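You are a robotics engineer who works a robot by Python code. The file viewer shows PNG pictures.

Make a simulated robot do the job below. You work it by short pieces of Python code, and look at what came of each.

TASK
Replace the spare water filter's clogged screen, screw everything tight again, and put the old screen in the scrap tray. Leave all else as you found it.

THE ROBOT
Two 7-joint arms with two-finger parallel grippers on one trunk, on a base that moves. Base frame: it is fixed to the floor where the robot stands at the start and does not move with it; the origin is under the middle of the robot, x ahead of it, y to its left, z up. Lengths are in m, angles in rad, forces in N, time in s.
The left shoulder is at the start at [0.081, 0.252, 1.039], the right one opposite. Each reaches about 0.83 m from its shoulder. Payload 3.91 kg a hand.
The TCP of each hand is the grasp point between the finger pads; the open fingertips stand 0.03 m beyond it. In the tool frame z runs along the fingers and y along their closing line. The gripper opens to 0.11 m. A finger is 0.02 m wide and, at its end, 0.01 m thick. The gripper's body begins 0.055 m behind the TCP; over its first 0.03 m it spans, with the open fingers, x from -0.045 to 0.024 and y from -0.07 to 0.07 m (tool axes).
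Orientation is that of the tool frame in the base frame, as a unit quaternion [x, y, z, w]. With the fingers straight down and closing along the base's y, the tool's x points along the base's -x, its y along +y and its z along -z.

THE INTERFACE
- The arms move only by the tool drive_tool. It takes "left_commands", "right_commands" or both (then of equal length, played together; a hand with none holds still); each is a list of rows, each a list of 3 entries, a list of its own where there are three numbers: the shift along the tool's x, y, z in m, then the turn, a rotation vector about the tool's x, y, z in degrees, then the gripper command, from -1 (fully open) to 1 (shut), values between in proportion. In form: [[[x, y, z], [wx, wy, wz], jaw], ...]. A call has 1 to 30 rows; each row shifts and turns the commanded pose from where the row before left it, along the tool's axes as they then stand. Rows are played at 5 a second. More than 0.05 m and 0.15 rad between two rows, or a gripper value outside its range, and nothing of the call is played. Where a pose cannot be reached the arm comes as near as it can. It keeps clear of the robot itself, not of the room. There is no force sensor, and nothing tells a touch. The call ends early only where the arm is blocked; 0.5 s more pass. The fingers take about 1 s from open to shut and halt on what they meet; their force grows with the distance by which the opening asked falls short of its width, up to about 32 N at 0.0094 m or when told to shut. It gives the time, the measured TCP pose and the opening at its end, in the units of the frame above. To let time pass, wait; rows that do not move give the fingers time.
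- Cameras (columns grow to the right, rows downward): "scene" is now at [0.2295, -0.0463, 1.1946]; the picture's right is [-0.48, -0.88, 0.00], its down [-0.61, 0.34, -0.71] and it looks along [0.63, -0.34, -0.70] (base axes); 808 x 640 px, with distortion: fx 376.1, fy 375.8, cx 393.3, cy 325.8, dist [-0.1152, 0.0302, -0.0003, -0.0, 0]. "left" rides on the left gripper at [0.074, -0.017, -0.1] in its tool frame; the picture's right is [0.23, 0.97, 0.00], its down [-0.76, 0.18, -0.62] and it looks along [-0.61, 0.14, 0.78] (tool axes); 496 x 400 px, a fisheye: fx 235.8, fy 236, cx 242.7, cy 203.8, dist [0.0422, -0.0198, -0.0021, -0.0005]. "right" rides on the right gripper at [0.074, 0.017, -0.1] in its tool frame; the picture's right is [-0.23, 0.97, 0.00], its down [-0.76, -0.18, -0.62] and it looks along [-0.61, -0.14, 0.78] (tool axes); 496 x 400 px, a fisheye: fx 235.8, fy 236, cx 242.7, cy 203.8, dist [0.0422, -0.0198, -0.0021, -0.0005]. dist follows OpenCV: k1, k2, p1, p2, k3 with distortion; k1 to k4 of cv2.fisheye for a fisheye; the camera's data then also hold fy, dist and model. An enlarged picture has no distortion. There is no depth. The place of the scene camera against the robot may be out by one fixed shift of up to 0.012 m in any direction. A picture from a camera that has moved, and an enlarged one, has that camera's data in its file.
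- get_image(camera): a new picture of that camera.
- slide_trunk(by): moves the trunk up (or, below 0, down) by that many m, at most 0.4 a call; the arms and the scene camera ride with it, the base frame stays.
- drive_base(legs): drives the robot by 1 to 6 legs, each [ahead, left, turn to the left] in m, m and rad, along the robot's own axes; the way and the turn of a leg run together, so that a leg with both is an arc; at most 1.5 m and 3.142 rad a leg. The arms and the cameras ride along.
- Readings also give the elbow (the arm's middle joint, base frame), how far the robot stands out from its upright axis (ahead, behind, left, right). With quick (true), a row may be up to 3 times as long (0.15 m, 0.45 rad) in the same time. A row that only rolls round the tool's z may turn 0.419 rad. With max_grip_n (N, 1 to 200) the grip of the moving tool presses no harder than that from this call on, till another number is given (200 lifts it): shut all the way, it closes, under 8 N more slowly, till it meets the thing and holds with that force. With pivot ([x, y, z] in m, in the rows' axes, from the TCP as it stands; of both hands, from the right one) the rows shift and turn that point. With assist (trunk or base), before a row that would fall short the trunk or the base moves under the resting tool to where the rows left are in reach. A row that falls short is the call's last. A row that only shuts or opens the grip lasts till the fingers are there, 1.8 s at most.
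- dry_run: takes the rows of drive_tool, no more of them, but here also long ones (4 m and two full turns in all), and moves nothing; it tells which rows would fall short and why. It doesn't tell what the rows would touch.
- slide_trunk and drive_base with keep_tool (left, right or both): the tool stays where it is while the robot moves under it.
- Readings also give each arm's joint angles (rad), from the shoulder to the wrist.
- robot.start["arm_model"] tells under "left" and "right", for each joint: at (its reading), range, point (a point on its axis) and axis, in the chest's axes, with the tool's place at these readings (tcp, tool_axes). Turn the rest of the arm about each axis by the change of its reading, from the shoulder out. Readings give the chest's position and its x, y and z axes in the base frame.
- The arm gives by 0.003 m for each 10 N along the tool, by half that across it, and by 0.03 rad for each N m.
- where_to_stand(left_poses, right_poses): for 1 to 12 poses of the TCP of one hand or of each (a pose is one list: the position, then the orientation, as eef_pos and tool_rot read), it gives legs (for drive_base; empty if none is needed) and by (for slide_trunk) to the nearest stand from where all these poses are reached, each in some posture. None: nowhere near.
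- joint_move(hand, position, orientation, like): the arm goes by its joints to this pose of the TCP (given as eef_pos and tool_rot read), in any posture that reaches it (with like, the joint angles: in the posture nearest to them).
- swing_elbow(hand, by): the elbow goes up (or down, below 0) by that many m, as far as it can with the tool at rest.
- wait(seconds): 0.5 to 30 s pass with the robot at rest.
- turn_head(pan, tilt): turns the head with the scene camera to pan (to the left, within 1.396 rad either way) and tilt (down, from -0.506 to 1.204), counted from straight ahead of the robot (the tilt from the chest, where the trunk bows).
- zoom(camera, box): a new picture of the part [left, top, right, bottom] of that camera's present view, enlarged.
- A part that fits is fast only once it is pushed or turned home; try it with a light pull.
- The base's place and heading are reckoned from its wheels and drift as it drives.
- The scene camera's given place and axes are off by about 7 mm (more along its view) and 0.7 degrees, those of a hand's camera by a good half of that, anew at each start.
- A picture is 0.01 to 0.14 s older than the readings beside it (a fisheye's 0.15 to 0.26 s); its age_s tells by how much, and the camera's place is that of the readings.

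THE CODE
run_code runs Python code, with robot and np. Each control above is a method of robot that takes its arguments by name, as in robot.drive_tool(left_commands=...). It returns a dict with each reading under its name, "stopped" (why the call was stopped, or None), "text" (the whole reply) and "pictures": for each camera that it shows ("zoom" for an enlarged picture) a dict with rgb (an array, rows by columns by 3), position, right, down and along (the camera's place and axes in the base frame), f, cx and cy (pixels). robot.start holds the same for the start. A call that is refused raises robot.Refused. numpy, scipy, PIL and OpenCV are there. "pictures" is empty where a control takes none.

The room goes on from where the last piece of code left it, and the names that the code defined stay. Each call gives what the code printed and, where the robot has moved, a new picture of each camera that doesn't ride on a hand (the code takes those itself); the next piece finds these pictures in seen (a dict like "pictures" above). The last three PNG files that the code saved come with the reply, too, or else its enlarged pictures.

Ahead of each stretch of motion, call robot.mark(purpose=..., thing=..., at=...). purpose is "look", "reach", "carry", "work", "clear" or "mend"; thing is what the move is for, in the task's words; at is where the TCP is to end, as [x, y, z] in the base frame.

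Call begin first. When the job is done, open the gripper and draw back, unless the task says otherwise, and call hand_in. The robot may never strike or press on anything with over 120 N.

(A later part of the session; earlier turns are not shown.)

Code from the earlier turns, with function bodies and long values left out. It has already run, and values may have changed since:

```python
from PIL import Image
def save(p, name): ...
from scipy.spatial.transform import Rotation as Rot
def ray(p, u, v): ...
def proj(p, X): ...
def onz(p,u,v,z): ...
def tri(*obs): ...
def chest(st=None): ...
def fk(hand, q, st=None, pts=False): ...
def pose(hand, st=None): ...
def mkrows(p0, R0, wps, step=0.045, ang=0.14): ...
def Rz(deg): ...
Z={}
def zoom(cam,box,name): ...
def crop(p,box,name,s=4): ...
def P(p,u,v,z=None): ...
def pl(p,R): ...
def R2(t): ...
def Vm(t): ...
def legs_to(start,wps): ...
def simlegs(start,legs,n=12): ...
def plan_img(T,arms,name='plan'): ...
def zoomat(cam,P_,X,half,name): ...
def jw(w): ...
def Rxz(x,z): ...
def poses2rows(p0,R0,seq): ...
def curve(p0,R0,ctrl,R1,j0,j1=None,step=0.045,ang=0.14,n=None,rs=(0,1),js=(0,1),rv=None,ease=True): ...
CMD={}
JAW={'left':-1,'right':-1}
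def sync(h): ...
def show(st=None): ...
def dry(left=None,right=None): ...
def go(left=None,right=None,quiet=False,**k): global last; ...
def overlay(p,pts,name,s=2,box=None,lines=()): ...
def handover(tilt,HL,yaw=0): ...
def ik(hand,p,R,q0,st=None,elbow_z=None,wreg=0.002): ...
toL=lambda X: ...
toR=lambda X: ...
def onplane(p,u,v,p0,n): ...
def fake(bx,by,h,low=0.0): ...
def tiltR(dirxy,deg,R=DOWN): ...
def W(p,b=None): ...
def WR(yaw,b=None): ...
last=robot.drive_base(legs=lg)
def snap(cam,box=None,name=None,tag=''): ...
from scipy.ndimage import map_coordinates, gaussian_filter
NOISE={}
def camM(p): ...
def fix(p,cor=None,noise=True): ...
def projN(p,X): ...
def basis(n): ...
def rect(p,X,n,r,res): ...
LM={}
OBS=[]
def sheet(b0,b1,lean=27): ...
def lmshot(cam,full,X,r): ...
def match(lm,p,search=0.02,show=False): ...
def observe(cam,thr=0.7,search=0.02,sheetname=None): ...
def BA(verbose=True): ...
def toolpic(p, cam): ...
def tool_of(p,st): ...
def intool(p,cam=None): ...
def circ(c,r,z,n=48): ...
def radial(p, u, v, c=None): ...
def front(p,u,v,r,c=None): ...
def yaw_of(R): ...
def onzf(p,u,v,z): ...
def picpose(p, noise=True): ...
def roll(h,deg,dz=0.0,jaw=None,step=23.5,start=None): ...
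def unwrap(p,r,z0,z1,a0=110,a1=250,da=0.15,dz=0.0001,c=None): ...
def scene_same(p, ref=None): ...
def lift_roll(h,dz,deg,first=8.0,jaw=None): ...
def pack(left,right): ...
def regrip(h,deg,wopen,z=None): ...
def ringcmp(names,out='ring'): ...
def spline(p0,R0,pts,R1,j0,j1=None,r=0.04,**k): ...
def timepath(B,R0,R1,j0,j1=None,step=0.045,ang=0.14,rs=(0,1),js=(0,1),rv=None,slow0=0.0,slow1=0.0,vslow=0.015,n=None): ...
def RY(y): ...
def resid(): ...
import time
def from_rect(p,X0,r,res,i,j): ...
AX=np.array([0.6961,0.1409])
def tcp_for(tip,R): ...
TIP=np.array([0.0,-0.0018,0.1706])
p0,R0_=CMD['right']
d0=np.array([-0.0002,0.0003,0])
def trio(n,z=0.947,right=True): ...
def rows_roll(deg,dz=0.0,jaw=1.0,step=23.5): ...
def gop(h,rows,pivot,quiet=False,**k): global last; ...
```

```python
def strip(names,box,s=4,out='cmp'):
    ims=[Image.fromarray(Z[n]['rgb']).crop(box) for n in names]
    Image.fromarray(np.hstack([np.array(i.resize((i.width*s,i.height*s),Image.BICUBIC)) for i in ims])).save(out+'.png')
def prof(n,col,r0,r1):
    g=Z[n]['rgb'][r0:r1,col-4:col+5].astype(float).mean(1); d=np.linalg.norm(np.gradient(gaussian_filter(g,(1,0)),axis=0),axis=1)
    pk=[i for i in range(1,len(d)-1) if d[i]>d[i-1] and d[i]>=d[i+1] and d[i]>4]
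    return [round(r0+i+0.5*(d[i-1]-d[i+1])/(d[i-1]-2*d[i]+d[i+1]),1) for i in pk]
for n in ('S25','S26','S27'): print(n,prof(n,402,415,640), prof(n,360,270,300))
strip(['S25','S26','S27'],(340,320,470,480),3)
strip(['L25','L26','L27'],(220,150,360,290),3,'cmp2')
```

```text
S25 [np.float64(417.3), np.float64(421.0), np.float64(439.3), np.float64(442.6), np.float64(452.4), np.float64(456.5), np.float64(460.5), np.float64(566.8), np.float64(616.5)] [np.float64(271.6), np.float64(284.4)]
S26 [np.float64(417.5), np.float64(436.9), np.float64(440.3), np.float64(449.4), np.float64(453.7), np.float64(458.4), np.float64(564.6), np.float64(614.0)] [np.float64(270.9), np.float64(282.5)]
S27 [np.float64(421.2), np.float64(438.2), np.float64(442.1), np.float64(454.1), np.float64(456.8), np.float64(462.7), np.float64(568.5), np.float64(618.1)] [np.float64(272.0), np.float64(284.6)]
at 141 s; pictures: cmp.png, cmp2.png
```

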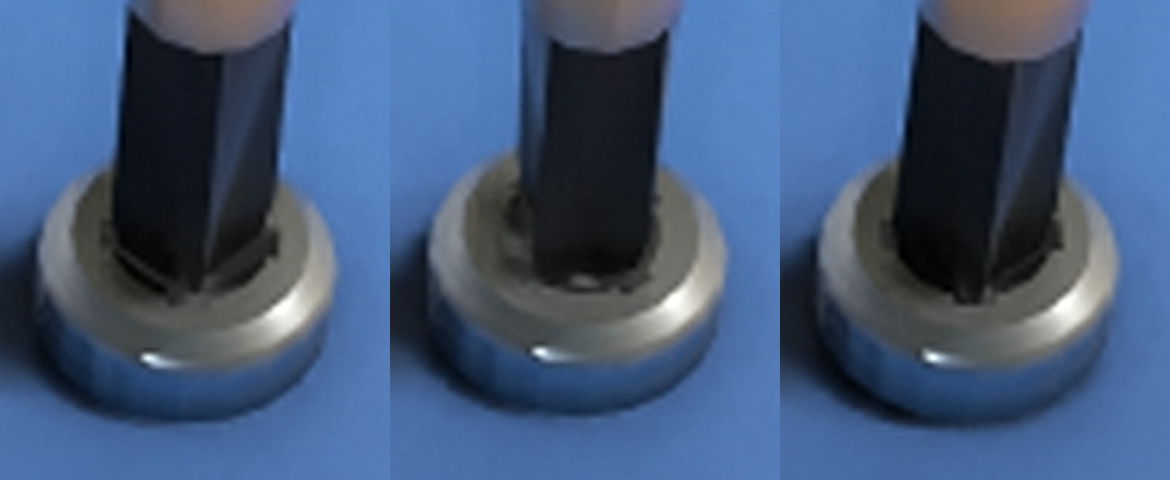

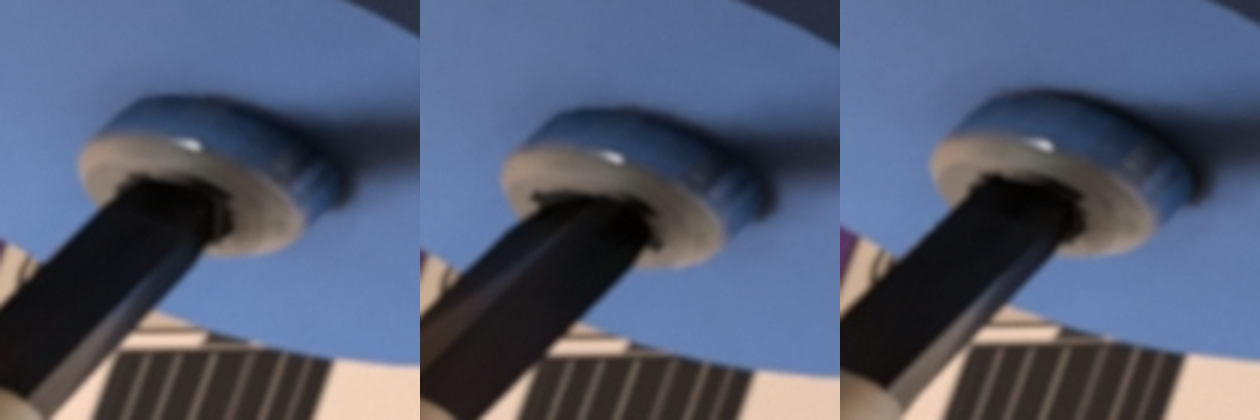

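```python
SCREW_TURN=266
gop('right',rows_roll(0,0.0095)+rows_roll(-274),TIP); time.sleep(0.4)
trio('28',right=True)
```

```text
left: [0.6102 0.3795 0.9866] w=0.0801 q=[1.518, 0.949, -1.368, 2.119, 1.388, -1.62, 0.927] err(mm)=[ 0.2 -0.5  1.6] rot(deg)=[ 0.1  -0.13 -0.06]
right: [0.6969 0.1427 1.119 ] w=0.0288 q=[2.005, 0.159, -1.569, 1.382, 1.731, -1.632, 2.847] err(mm)=[-0.8  1.2 -0.2] rot(deg)=[-0.17 -0.15  0.13]
t 144.0 chest [0.2176, 0.1589, 1.2325] stopped None [("right joints allow a turn about the tool's z of", [0.175, -5.76])]
at 144 s; pictures: scene, S28.png, L28.png, R28.png
```

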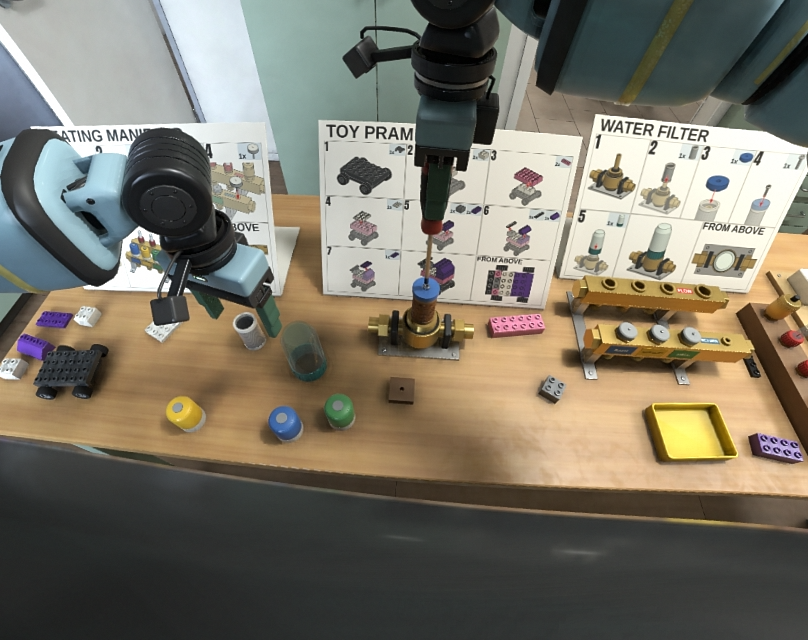

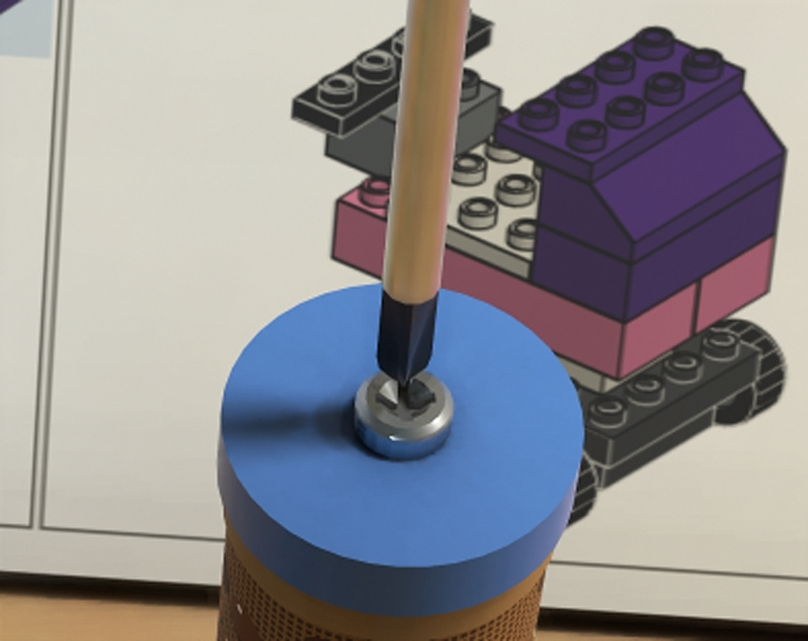

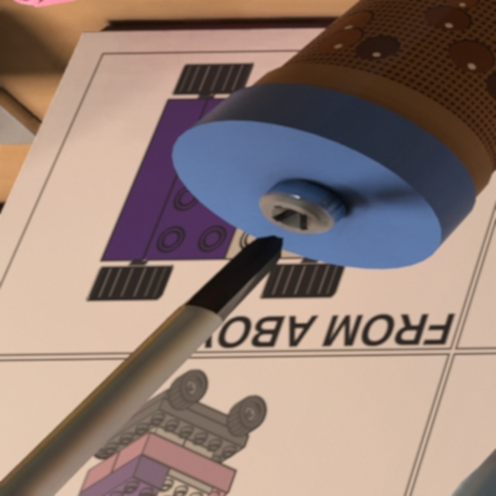

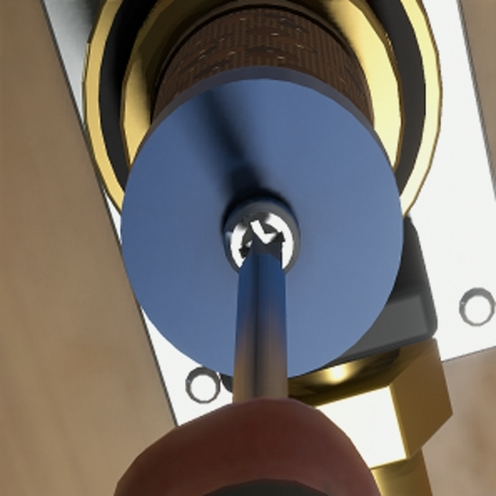

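```python
def stroke(down,up,deg=274,h='right',quiet=True):
    gop(h,rows_roll(0,-down*0.6)+rows_roll(0,-down*0.4)+rows_roll(deg)+rows_roll(0,up)+rows_roll(-deg),TIP,quiet=quiet); time.sleep(0.4)
    p=pose(h)[0]; print('t',last['time'],p,np.round((p-CMD[h][0])*1000,1),last[h+'_joint angles'],last[h+'_width'],last['stopped'])
stroke(0.0082,0.0092); SCREW_TURN+=270
trio('29')
for n in ('S24','S28','S29'): print(n,[float(x) for x in prof(n,394,400,641)])
```

```text
t 149.9 [0.6971 0.1413 1.1206] [-0.6 -0.2  0.4] [2.028, 0.161, -1.581, 1.384, 1.751, -1.621, 2.845] 0.0288 None
S24 [423.7, 436.5, 457.3, 465.9, 472.0, 483.1, 492.7, 496.3, 505.8, 510.0, 515.6, 621.8]
S28 [402.2, 409.2, 415.3, 426.3, 435.7, 439.8, 450.1, 456.5, 461.8, 565.9, 616.2]
S29 [400.6, 406.9, 413.2, 423.9, 433.9, 438.0, 455.9, 463.6, 569.2, 619.9]
at 150 s; pictures: scene, S29.png, L29.png, R29.png
```

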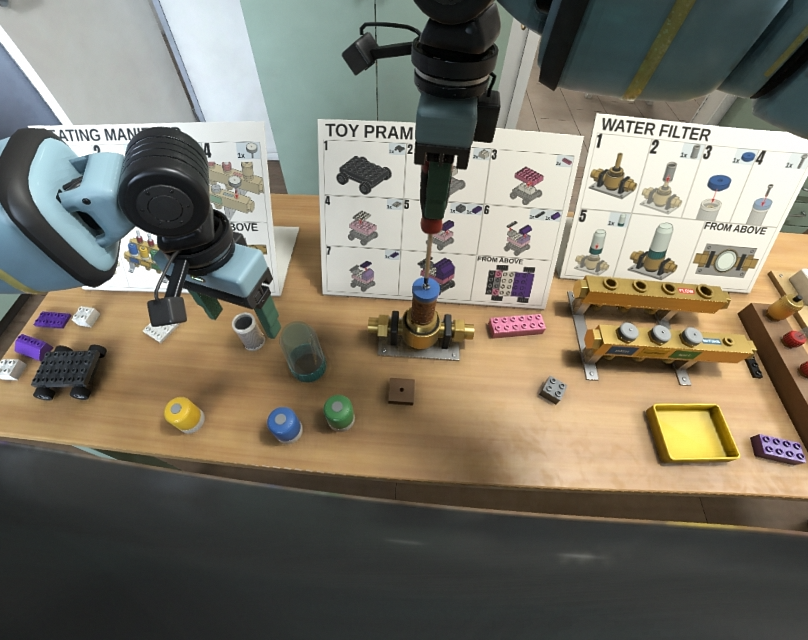

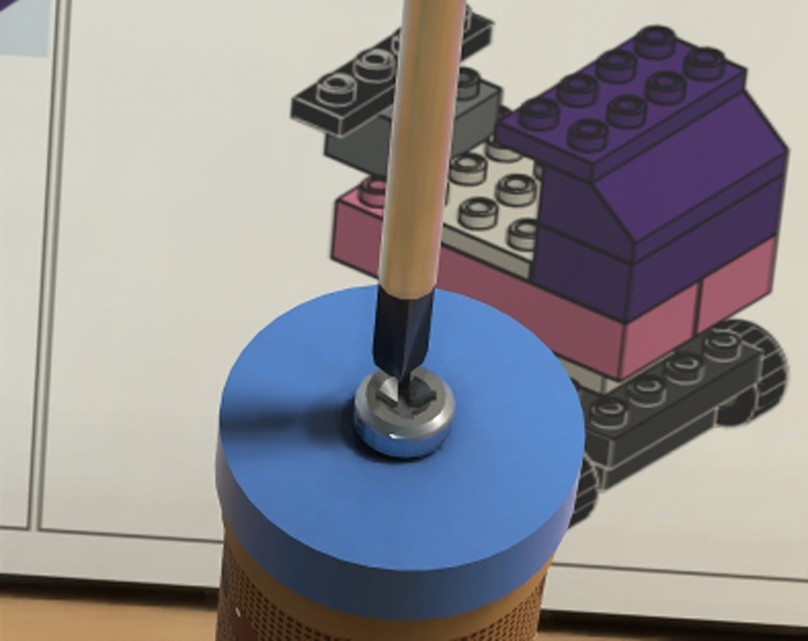

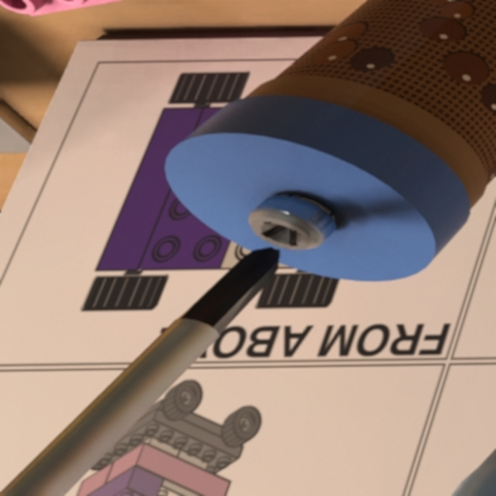

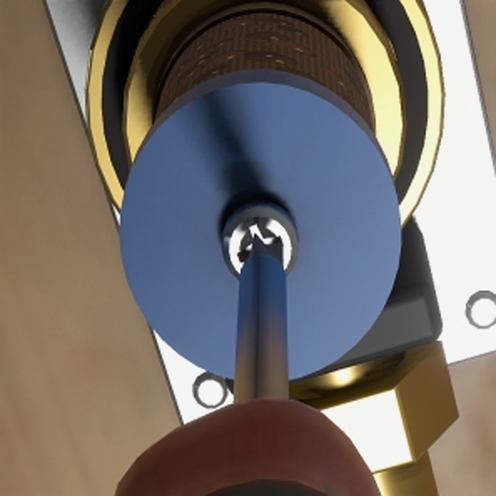

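```python
def rise_px(p):
    im=p['rgb'].astype(float)
    g=im[540:600,390:410].mean(1); d=np.linalg.norm(np.gradient(gaussian_filter(g,(1,0)),axis=0),axis=1); i=int(np.argmax(d[1:-1]))+1
    capv=540+i+0.5*(d[i-1]-d[i+1])/(d[i-1]-2*d[i]+d[i+1])
    w=im[250:452,378:412].min(2); w=gaussian_filter(w,1.0); w=w-gaussian_filter(w,4)
    # lowest bright glint on the head's front edge
    m=(w>0.75*w.max()); ys,xs=np.nonzero(m); k=ys>ys.max()-8
    return capv-(250+np.average(ys[k],weights=w[ys[k],xs[k]])), capv
for n in ('S25','S26','S27','S28','S29'): print(n,np.round(rise_px(Z[n]),1))
R0px=rise_px(Z['S25'])[0]; PXMM=5.8
hist=[(SCREW_TURN,(rise_px(Z['S29'])[0]-R0px)/PXMM)]
for k in range(3):
    stroke(0.0085,0.0093); SCREW_TURN+=270
    p=snap('scene',[396,256,456,304],'S30'); r_=(rise_px(p)[0]-R0px)/PXMM; print(SCREW_TURN,'rise mm',round(r_,2))
    dr=r_-hist[-1][1]; hist.append((SCREW_TURN,r_))
    if not 0.45<dr<1.1: break
trio('30')
```

```text
S25 [127.6 566.8]
S26 [127.3 564.5]
S27 [129.8 568.3]
S28 [128.6 566.3]
S29 [133.6 569.5]
t 155.7 [0.6979 0.1418 1.122 ] [0.2 0.3 1. ] [2.051, 0.155, -1.613, 1.374, 1.78, -1.604, 2.84] 0.0288 None
806 rise mm 1.81
t 161.6 [0.6981 0.1435 1.1222] [0.4 2.  0.4] [2.07, 0.152, -1.637, 1.375, 1.798, -1.587, 2.834] 0.0288 None
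1076 rise mm 2.58
t 167.6 [0.6977 0.1408 1.1232] [-0.  -0.7  0.6] [2.077, 0.152, -1.655, 1.37, 1.815, -1.578, 2.824] 0.0288 None
1346 rise mm 3.26
at 168 s; pictures: scene, S30.png, L30.png, R30.png
```

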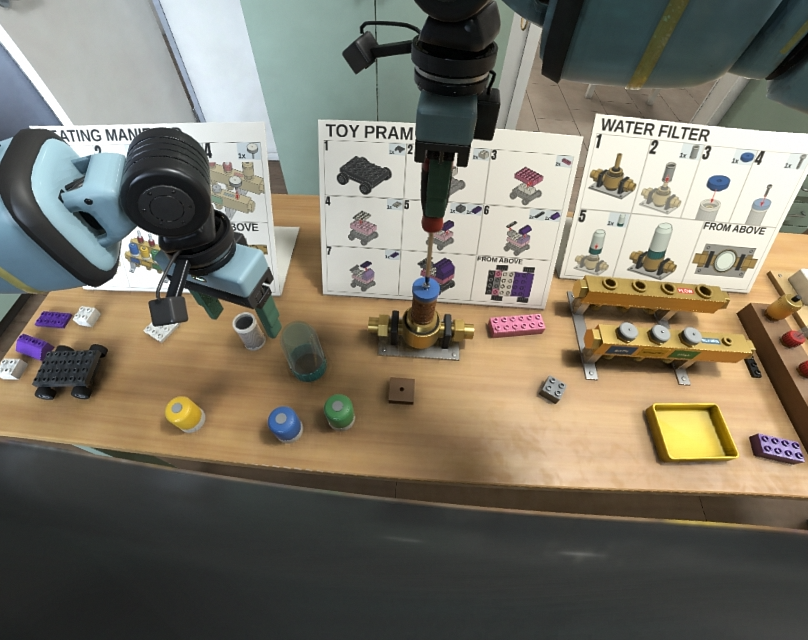

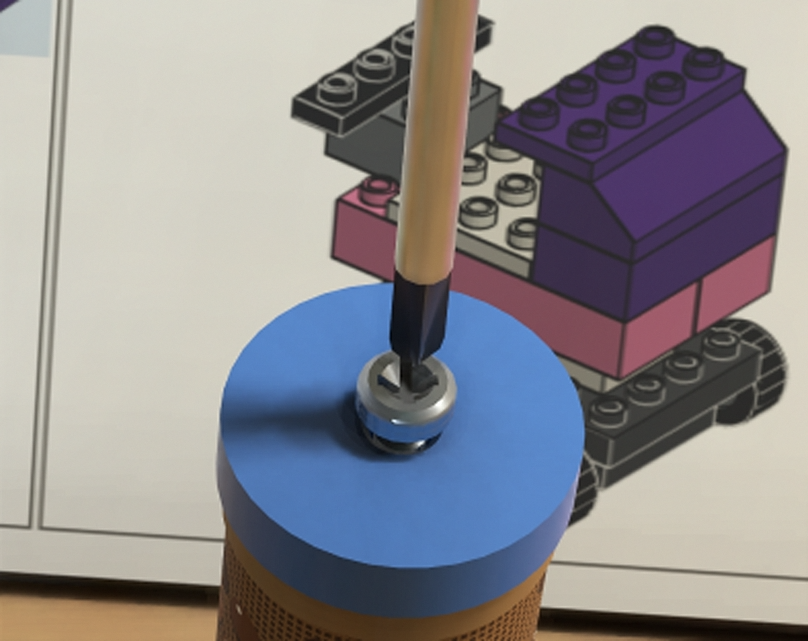

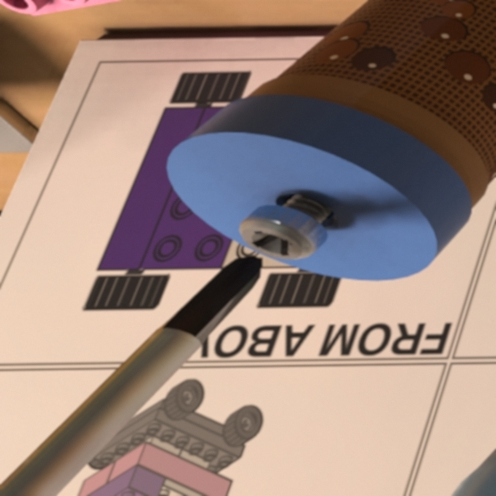

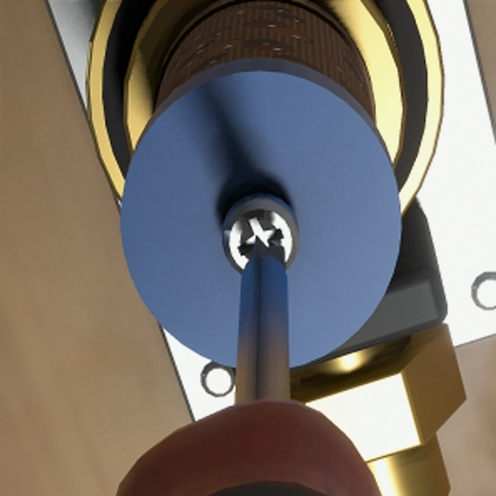

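```python
for k in range(3):
    stroke(0.0085,0.0093); SCREW_TURN+=270
    p=snap('scene',[396,256,456,304],'S31'); r_=(rise_px(p)[0]-R0px)/PXMM; print(SCREW_TURN,'rise mm',round(r_,2))
    dr=r_-hist[-1][1]; hist.append((SCREW_TURN,r_))
    if not 0.5<dr<1.05: break
trio('31')
```

```text
t 173.5 [0.6974 0.1424 1.1241] [-0.3  0.9  0.7] [2.079, 0.154, -1.658, 1.372, 1.819, -1.571, 2.826] 0.0288 None
1616 rise mm 3.94
t 179.6 [0.6971 0.1411 1.1251] [-0.6 -0.4  0.9] [2.089, 0.15, -1.686, 1.37, 1.838, -1.55, 2.82] 0.0288 None
1886 rise mm 4.92
t 185.7 [0.6968 0.1405 1.1253] [-0.9 -1.   0.3] [2.121, 0.154, -1.698, 1.382, 1.857, -1.545, 2.827] 0.0288 None
2156 rise mm 4.86
at 186 s; pictures: scene, S31.png, L31.png, R31.png
```

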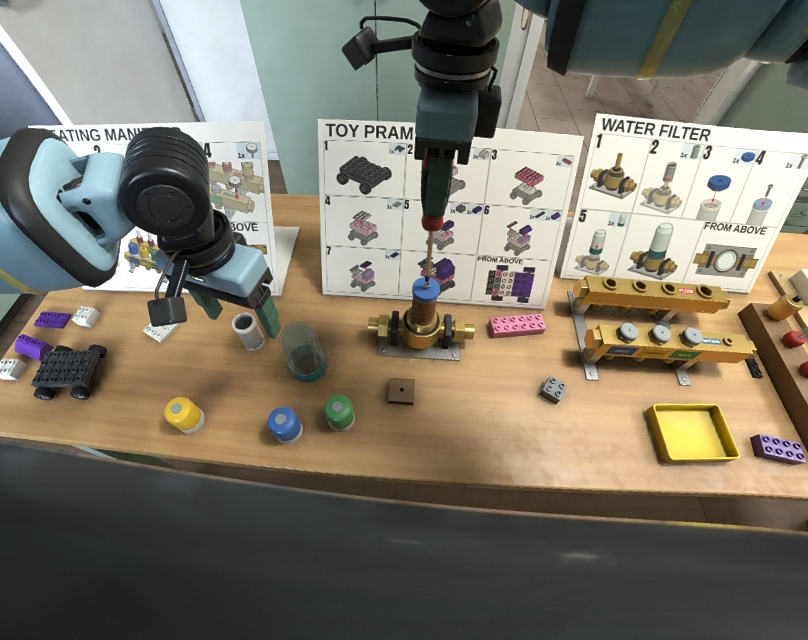

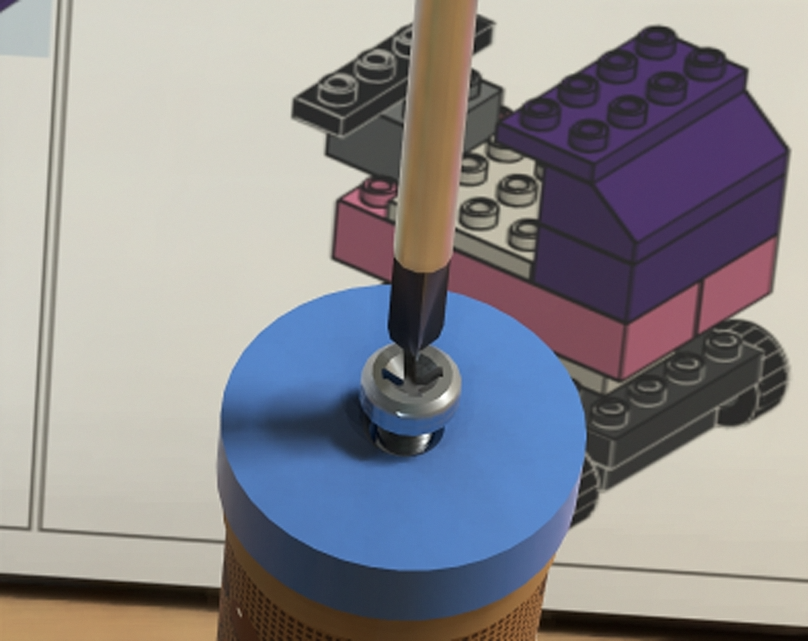

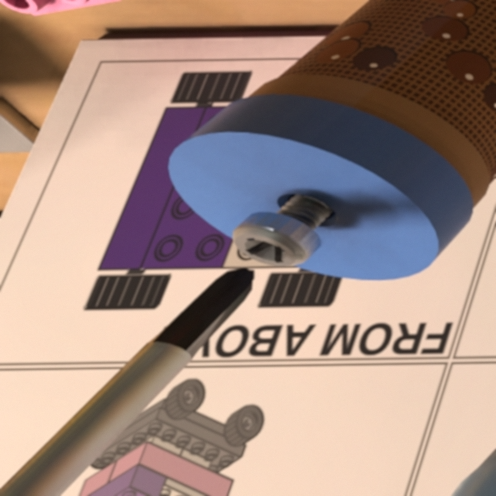

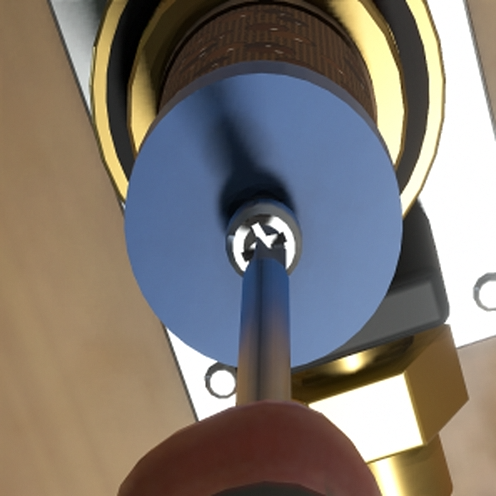

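```python
SCREW_LAST=CMD['right']
RW=np.array([0.62,-0.13,1.14])
p0,R0_=CMD['right']
sr=spline(p0,R0_,[p0+[0,0,0.035],RW],RY(35),1.0,r=0.03,rs=(0.05,1))
p0,R0_=CMD['left']
pre_c=np.r_[AX,0.985]
sl=[(p0,R0_,JAW['left'])]*8+spline(p0,R0_,[np.r_[AX,1.025],pre_c],RY(30),JAW['left'],jw(0.062),r=0.06,rs=(0,0.85))
for a_,b_ in zip(sl,sr+[sr[-1]]*20): print(np.round(np.linalg.norm(a_[0][:2]-b_[0][:2]),2),end=' ')
if 'every' in dry(left=sl,right=sr):
    robot.mark(purpose='reach', thing='filter cap with its screw', at=[*AX,0.9625])
    go(left=sl,right=sr); time.sleep(0.5)
    R32=observe('right'); L32=observe('left'); BA()
    def views(n,X,hs=34,hl=45,hr=22,cams=('scene','left','right')):
        for cam,h_ in (('scene',hs),('left',hl),('right',hr)):
            if cam not in cams: continue
            full=snap(cam); u,v=proj(fix(full),X); H_,W_=full['rgb'].shape[:2]; hv=h_*H_/W_ if cam=='scene' else h_
            snap(cam,[max(0,u-h_),max(0,v-hv),min(W_,u+h_),min(H_,v+hv)],cam[0].upper()+n)
    views('32',np.r_[AX,0.945],hs=45,hl=70,hr=28)
```

```text
0.26 0.26 0.28 0.29 0.31 0.32 0.34 0.35 0.35 0.33 0.31 0.28 0.26 0.24 0.24 0.25 rows 18 every row is in reach
left: [0.6973 0.1417 0.9851] w=0.0623 q=[1.599, 0.173, -1.389, 1.422, 1.316, -1.672, 1.78] err(mm)=[1.2 0.8 0.1] rot(deg)=[ 0.11  0.03 -0.09]
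right: [ 0.6184 -0.1314  1.1403] w=0.0288 q=[2.063, 0.979, -1.529, 1.96, 1.775, -1.731, 0.346] err(mm)=[-1.6 -1.4  0.3] rot(deg)=[0.11 0.03 0.02]
t 190.1 chest [0.2198, 0.1589, 1.2318] stopped None [("left joints allow a turn about the tool's z of", [4.712, -1.396]), ("right joints allow a turn about the tool's z of", [2.618, -3.316])]
right ['yel:0.83', 'blu:0.85', 'grn:0.83', 'hole:0.97', 'mb1:0.81', 'mb2:0.80', 'new:0.86', 'wf1:0.73', 'wf2:0.98', 'wf3:0.80']
left ['yel:0.78', 'blu:0.82', 'grn:0.83', 'hole:0.96', 'boltR:0.86', 'new:0.88', 'pram5:0.99', 'pram6:0.97', 'pram7:0.97']
scene mm [-8.  -3.7 11.8] deg [ 0.14  0.22 -0.41] sd [1.  1.7 1. ] [0.17 0.13 0.13]
left mm [-1.4 -1.7 -8.3] deg [0.24 0.34 0.09] sd [0.4 0.6 0.7] [0.08 0.08 0.09]
right mm [2.2 5.2 4.1] deg [-0.04  0.11  0.25] sd [0.6 0.6 0.9] [0.11 0.09 0.09]
n 87 rms mm 0.15 worst [('mb1', 'right', np.float64(0.4)), ('hole', 'right', np.float64(0.4)), ('hole', 'right', np.float64(0.3)), ('grn', 'left', np.float64(0.3))]
hole [0.5924 0.1688 0.813 ] [0.3 0.4 0.9]
new [0.6738 0.4311 0.8613] [0.5 0.4 1. ]
grn [0.541  0.2568 0.8529] [0.3 0.4 0.9]
mb1 [ 0.6412 -0.1575  0.8037] [0.6 0.6 1.1]
at 190 s; pictures: scene, S32.png, L32.png, R32.png
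```

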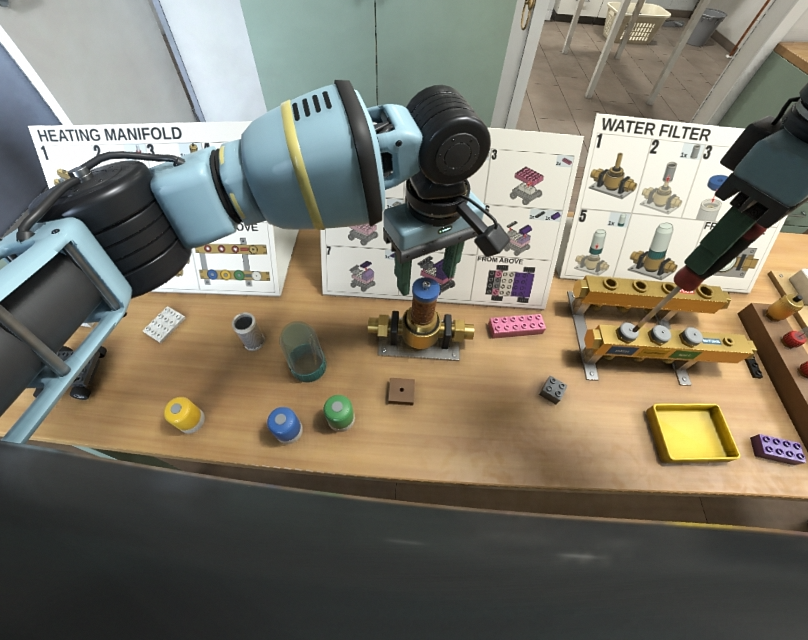

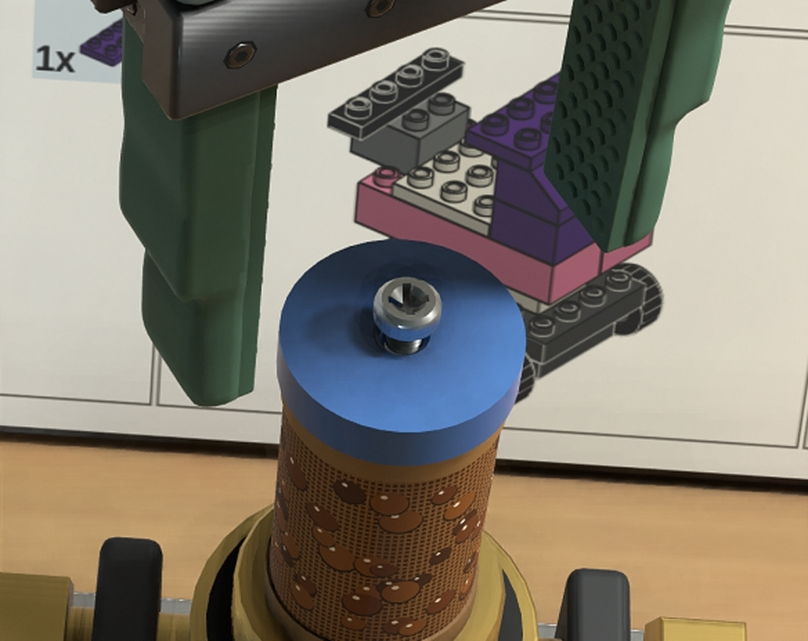

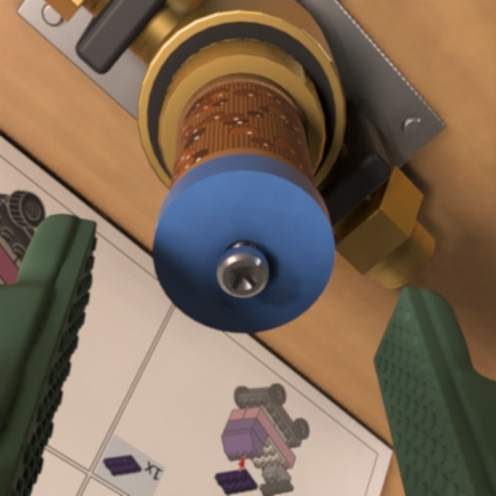

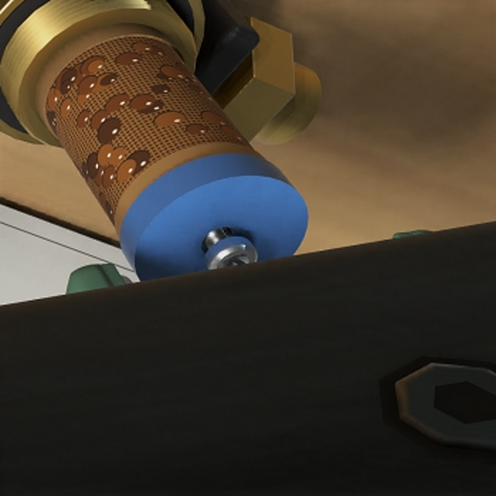

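```python
s_,l_,r_=fix(scene_same(Z['S32'])),fix(Z['L32']),fix(Z['R32'])
pt,Rt=picpose(L32); print(pt,pt-CMD['left'][0])
X,e=tri((s_,252,392),(l_,405,289)); print(Rt.inv().apply(X-pt),e)
X,e=tri((s_,609,252),(l_,95,223)); print(Rt.inv().apply(X-pt),e)
AX=np.array([0.6964,0.1406])
L_=[circ(AX,0.0198,0.942),circ(AX,0.0198,0.933),circ(AX,0.0183,0.927),circ(AX,0.0183,0.873)]
overlay(s_,[],'ov',2,(230,200,580,640),lines=L_); overlay(l_,[],'ov2',3,(120,50,360,350),lines=L_); overlay(r_,[],'ov3',3,(20,0,330,300),lines=L_)
```

```text
[0.698  0.1419 0.9856] [0.0019 0.001  0.0006]
[0.0091 0.032  0.031 ] [0.0005 0.0005]
[ 0.0101 -0.0321  0.0295] [0.0005 0.0005]
at 190 s; pictures: ov.png, ov2.png, ov3.png
```

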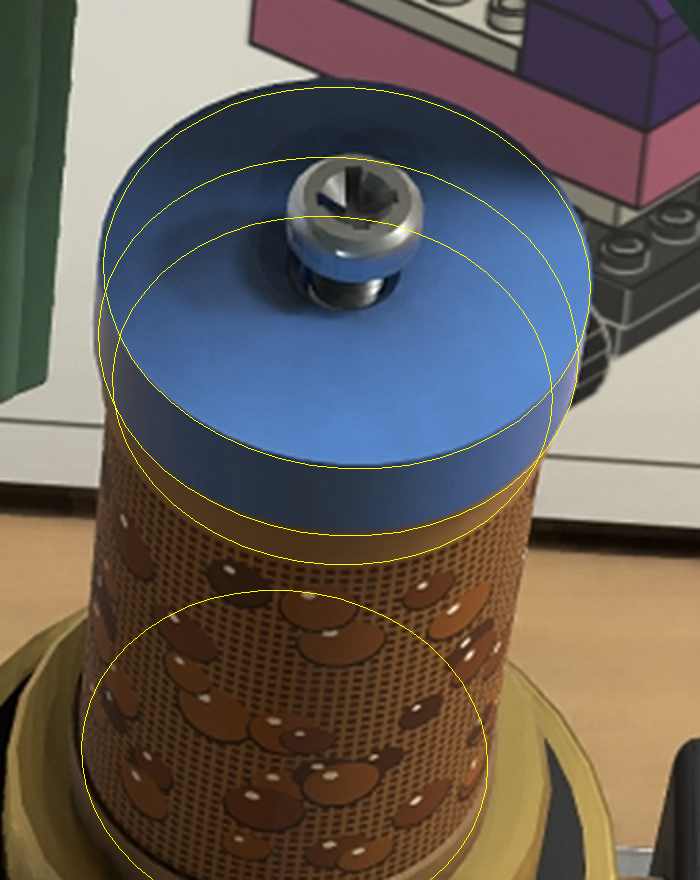

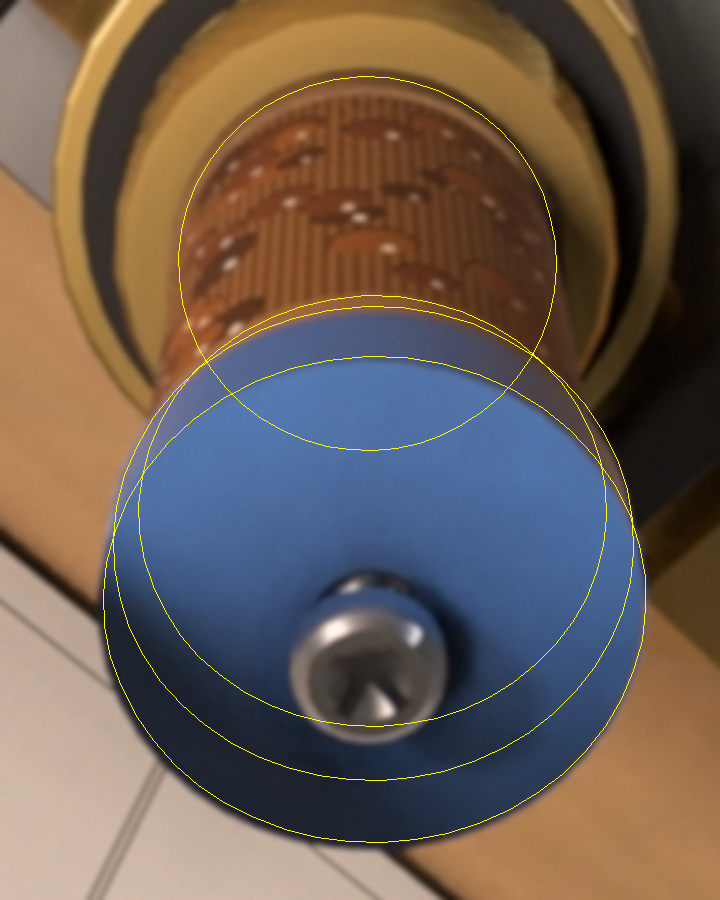

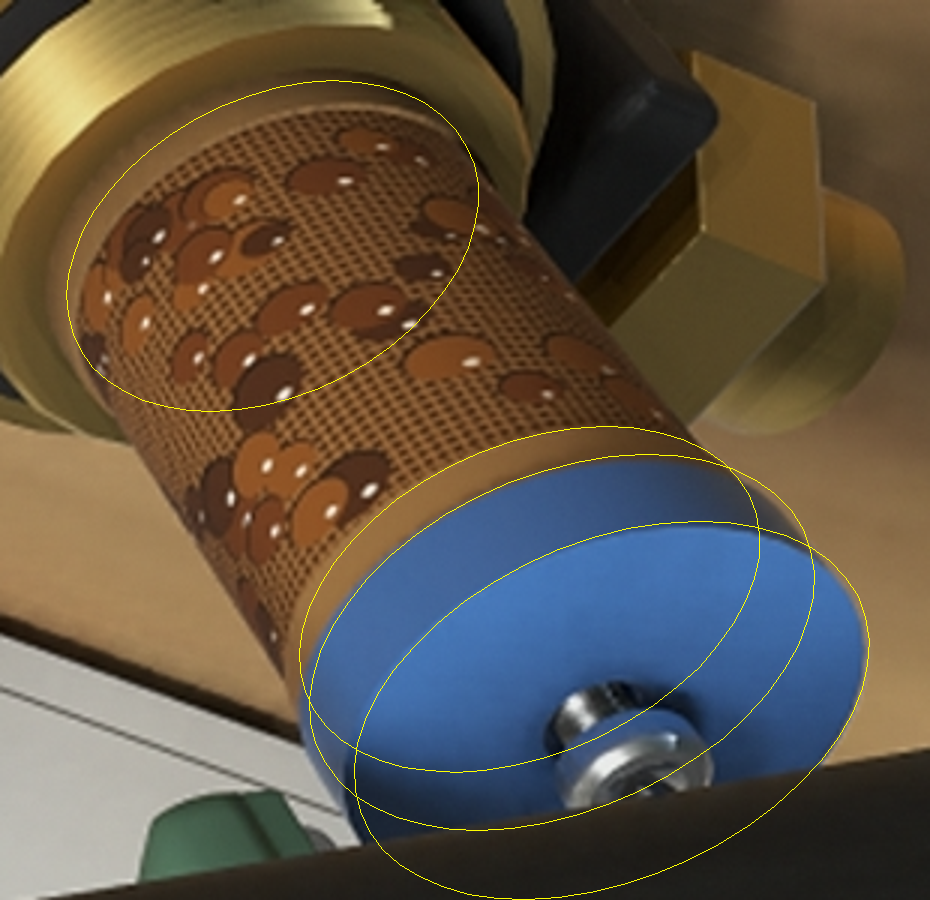

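```python
AX=np.array([0.6967,0.1409]); OFFL=np.array([0.001,0.0007,0.0006])
gc=np.r_[AX,0.9635]-OFFL; RC=RY(30)
go(left=[(gc+[0,0,0.008],RC,jw(0.056)),(gc,RC,jw(0.052)),(gc,RC,1.0)],max_grip_n=14); time.sleep(0.3)
views('33',np.r_[AX,0.937],hs=45,hl=60,hr=28,cams=('scene','left'))
CAP_GRIP=dict(cmd=gc.copy(),meas=pose('left')[0])
robot.mark(purpose='carry', thing='filter cap with its screw', at=[0.5924,0.1688,0.847])
go(left=[(gc+[0,0,0.005],RC,1.0),(gc+[0,0,0.012],RC,1.0)]); time.sleep(0.3)
views('34',np.r_[AX,0.937],hs=45,hl=60,hr=28)
```

```text
left: [0.697  0.1409 0.9629] w=0.039 q=[1.566, 0.169, -1.407, 1.41, 1.285, -1.642, 1.773] err(mm)=[1.3 0.7 0. ] rot(deg)=[ 0.22  0.06 -0.09]
right: [ 0.6185 -0.1309  1.1403] w=0.0288 q=[2.063, 0.979, -1.529, 1.96, 1.775, -1.731, 0.347] err(mm)=[-1.5 -0.9  0.3] rot(deg)=[ 0.03 -0.11  0.02]
t 191.8 chest [0.2199, 0.1593, 1.2318] stopped None [("left joints allow a turn about the tool's z of", [4.712, -1.222])]
left: [0.6946 0.1401 0.9756] w=0.039 q=[1.58, 0.171, -1.393, 1.422, 1.297, -1.663, 1.782] err(mm)=[-1.1 -0.1  0.7] rot(deg)=[0.22 0.06 0.02]
right: [ 0.6185 -0.131   1.1403] w=0.0288 q=[2.063, 0.979, -1.529, 1.96, 1.775, -1.731, 0.347] err(mm)=[-1.5 -1.   0.3] rot(deg)=[ 0.03 -0.11  0.02]
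t 192.6 chest [0.2199, 0.1593, 1.2318] stopped None [("left joints allow a turn about the tool's z of", [4.712, -1.222])]
at 193 s; pictures: scene, S34.png, L34.png, R34.png
```

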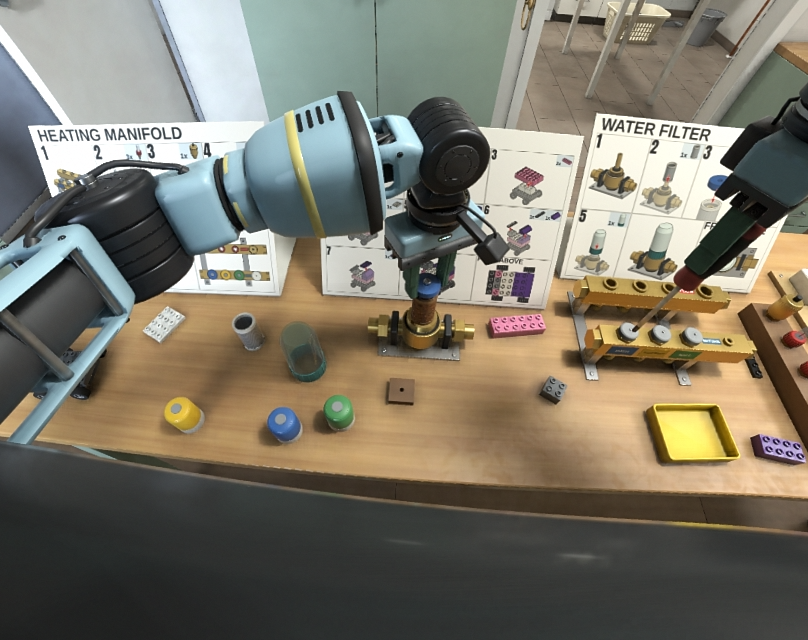

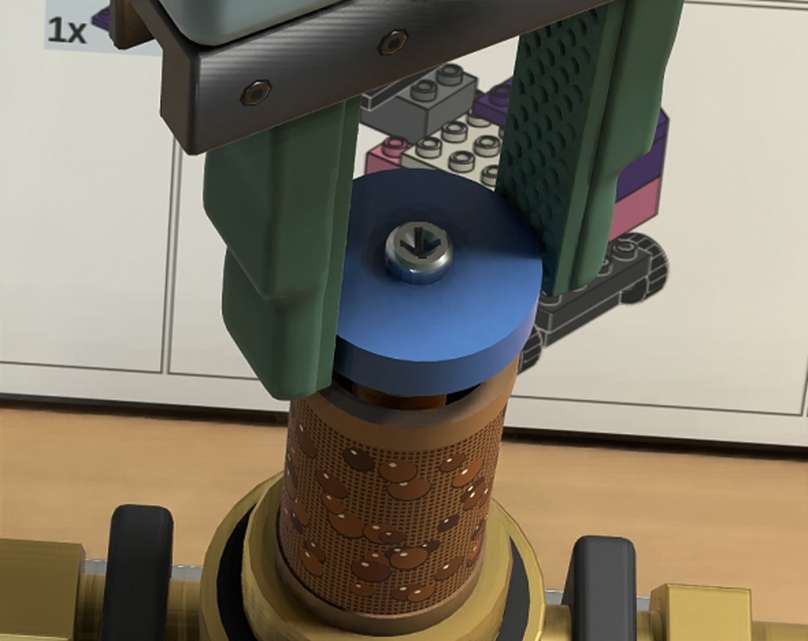

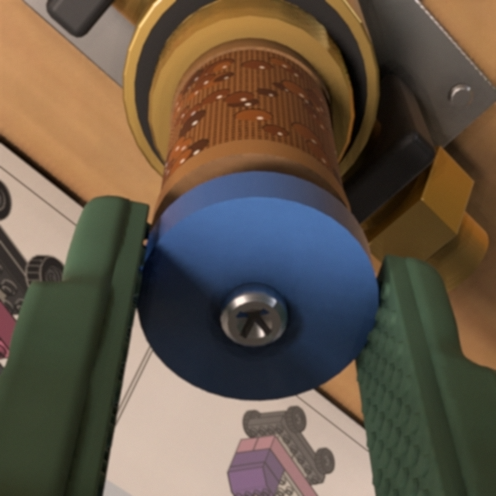

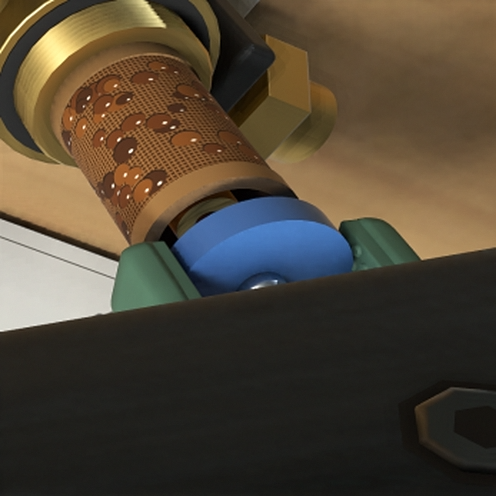

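```python
BL=LM['hole']['X'].copy()
p0,R0_=CMD['left']
hov=np.r_[BL[:2],0.878]
sl=spline(p0,R0_,[np.r_[p0[:2],1.025],np.r_[BL[:2],1.005],hov],RC,1.0,r=[0.025,0.06],slow0=0.01)
for s_ in sl: print(s_[0],round(np.linalg.norm(s_[0][:2]-AX),3))
go(left=sl); time.sleep(0.4)
views('35',BL+[0,0,0.02],hs=40,hl=50,hr=22)
```

```text
[0.6957 0.1402 0.9895] 0.001
[0.6937 0.1408 1.0121] 0.003
[0.6603 0.15   1.0181] 0.038
[0.6209 0.1609 1.0065] 0.078
[0.5962 0.1678 0.9736] 0.104
[0.5924 0.1688 0.9312] 0.108
[0.5924 0.1688 0.8972] 0.108
[0.5924 0.1688 0.878 ] 0.108
left: [0.5909 0.1701 0.8805] w=0.039 q=[1.372, 0.321, -1.52, 1.792, 1.122, -1.573, 2.025] err(mm)=[-1.5  1.3  2.5] rot(deg)=[ 0.22  0.06 -0.09]
right: [ 0.6192 -0.1322  1.1401] w=0.0288 q=[2.059, 0.977, -1.531, 1.958, 1.773, -1.73, 0.346] err(mm)=[-0.8 -2.2  0.1] rot(deg)=[ 0.03 -0.11  0.02]
t 194.6 chest [0.2186, 0.1586, 1.2316] stopped None [("left joints allow a turn about the tool's z of", [5.061, -1.222])]
at 195 s; pictures: scene, S35.png, L35.png, R35.png
```

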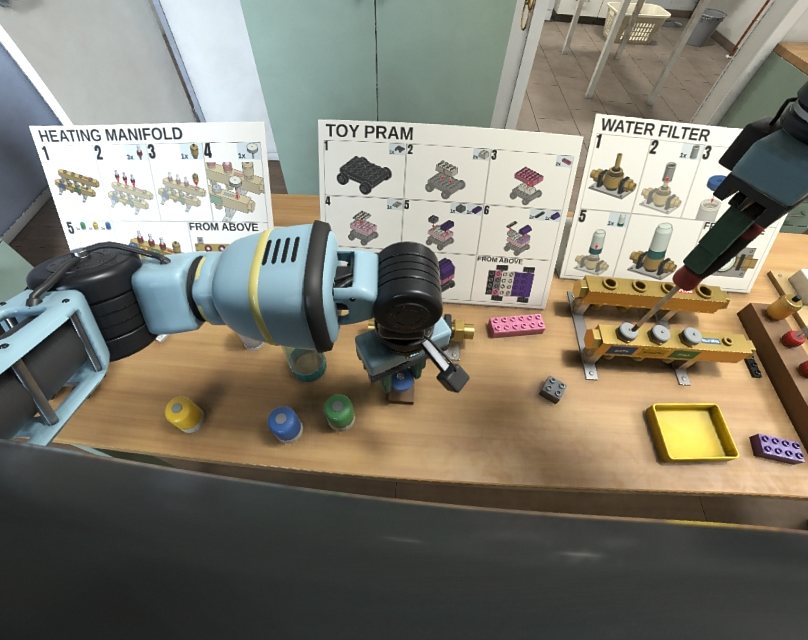

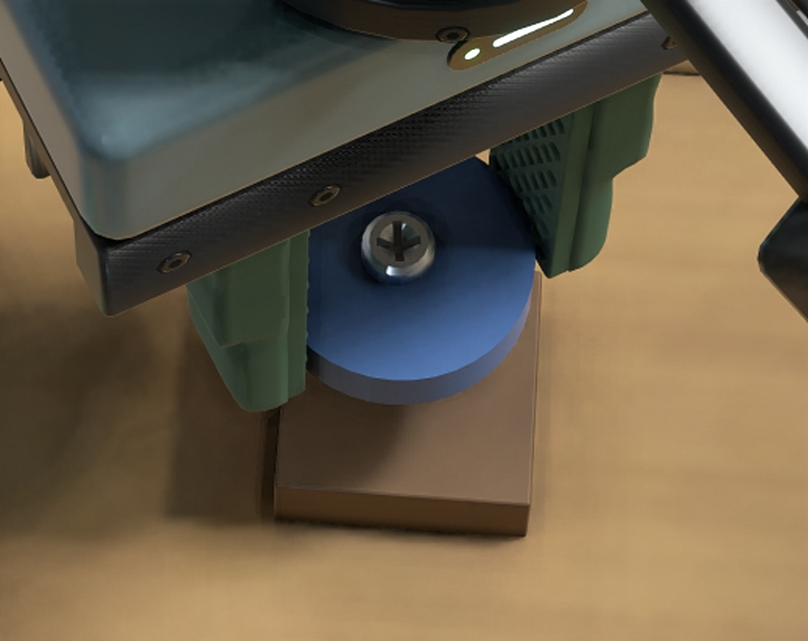

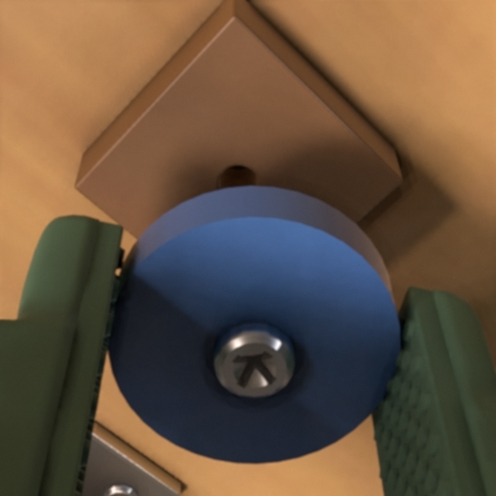

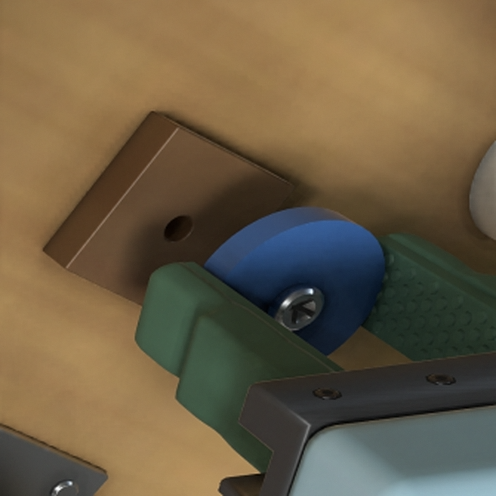

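```python
def rel3(n):
    return fix(scene_same(Z['S'+n])),fix(Z['L'+n]),fix(scene_same(Z['R'+n],R32))
s_,l_,r_=rel3('35')
H,e=tri((s_,398,242),(l_,255,369),(r_,303,311)); print('head',H,e,(H-BL)*1000)
H2,e=tri((s_,398,242),(r_,303,311)); print('head',H2,e,(H2-BL)*1000)
print('hole R',(onz(r_,178,228,BL[2])-BL)*1000,'hole L',(onz(l_,237,181,BL[2])-BL)*1000, 'block front mid S',(onz(s_,403,495,BL[2])-BL)*1000)
print(picpose(Z['L35'])[0])
```

```text
head [0.5918 0.1705 0.8625] [0.0003 0.0006 0.0004] [-0.6183  1.6539 49.5424]
head [0.5916 0.1708 0.8626] [0.0001 0.0001] [-0.7461  1.9604 49.6506]
hole R [-0.8226 -3.4738  0.    ] hole L [-1.9172 -3.6456  0.    ] block front mid S [-20.4348  -1.0157   0.    ]
[0.5915 0.1694 0.88  ]
at 195 s; pictures: none, as the robot has not moved
```

```python
n0=len(OBS)
observe('scene',thr=0.85); observe('right'); observe('left'); BA(); 
for k,v in NOISE.items():
    if k[1]>190: print(k,np.round(v[:3]*1000,1),np.round(np.degrees(v[3:]),2))
for o in OBS[n0:]:
    oo,d=ray(fix(o['p']),*o['uv']); v=LM[o['lm']]['X']-oo; e=(v-d*(v@d))*1000
    if np.linalg.norm(e)>0.4: print(o['p']['cam'],o['lm'],np.round(e,1))
s_,l_,r_=[fix(Z[c+'35']) for c in 'SLR']
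H,e=tri((s_,398,242),(l_,255,369),(r_,303,311)); print('head',H,e,(H-BL)*1000)
print('hole R',(onz(r_,178,228,BL[2])-BL)*1000,'hole L',(onz(l_,237,181,BL[2])-BL)*1000)
Image.fromarray(np.clip(np.hstack([rect(fix(p),BL,[0,0,1],0.03,0.0002) for p in (LM['hole']['ref'],Z['S35'],Z['R35'],Z['L35'])]),0,255).astype(np.uint8)).save('cmp.png')
```

```text
scene ['blu:0.98', 'grn:0.96', 'boltR:0.94', 'mb1:0.99', 'mb2:0.99', 'pram0:0.99', 'pram1:0.99', 'pram2:0.99', 'pram3:0.99', 'pram4:0.98', 'pram5:0.99', 'pram7:0.99', 'pram8:0.99', 'man2:0.98', 'man3:0.98', 'wf0:0.98', 'wf1:0.98', 'wf3:0.98']
right ['yel:0.76', 'hole:0.80', 'mb1:0.82', 'mb2:0.82', 'wf1:0.73', 'wf2:0.99', 'wf3:0.82']
left ['blu:0.82', 'grn:0.85', 'boltR:0.77']
scene mm [-8.1 -2.4 11.5] deg [ 0.24  0.23 -0.45] sd [0.9 1.5 1. ] [0.15 0.11 0.1 ]
left mm [-1.3 -1.6 -8.6] deg [0.21 0.33 0.11] sd [0.4 0.6 0.7] [0.08 0.07 0.08]
right mm [1.8 4.9 4.1] deg [-0.07  0.13  0.28] sd [0.5 0.6 0.9] [0.1  0.08 0.08]
n 117 rms mm 0.22 worst [('blu', 'left', np.float64(0.8)), ('grn', 'left', np.float64(0.7)), ('boltR', 'left', np.float64(0.7)), ('mb1', 'right', np.float64(0.6))]
hole [0.5923 0.1686 0.8126] [0.3 0.3 0.9]
new [0.6739 0.4313 0.8606] [0.5 0.4 1. ]
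grn [0.5408 0.2567 0.8522] [0.3 0.4 0.9]
mb1 [ 0.6411 -0.1578  0.8036] [0.6 0.5 1.1]
('left', 190.1) [-0.3 -0.3  0.3] [ 0.03 -0.1  -0.06]
('right', 190.1) [ 0.5  0.  -0.3] [ 0.05 -0.12 -0.08]
('left', 194.6) [ 0.1  0.8 -0.7] [-0.17  0.07  0.07]
('right', 194.6) [-0.5 -0.1  0.2] [0.02 0.02 0.06]
('scene', 194.6) [-0.1  0.   0. ] [ 0.   -0.   -0.02]
right mb2 [ 0.3 -0.2  0.2]
right wf2 [ 0.1  0.4 -0.3]
left blu [-0.2  0.4  0.6]
left grn [-0.   0.5  0.5]
left boltR [ 0.3 -0.5  0.3]
head [0.5912 0.1704 0.8648] [0.0009 0.0004 0.0006] [-1.1962  1.5461 51.7977]
hole R [-0.6625 -1.6492  0.    ] hole L [-1.2791 -2.2574  0.    ]
at 195 s; pictures: cmp.png
```

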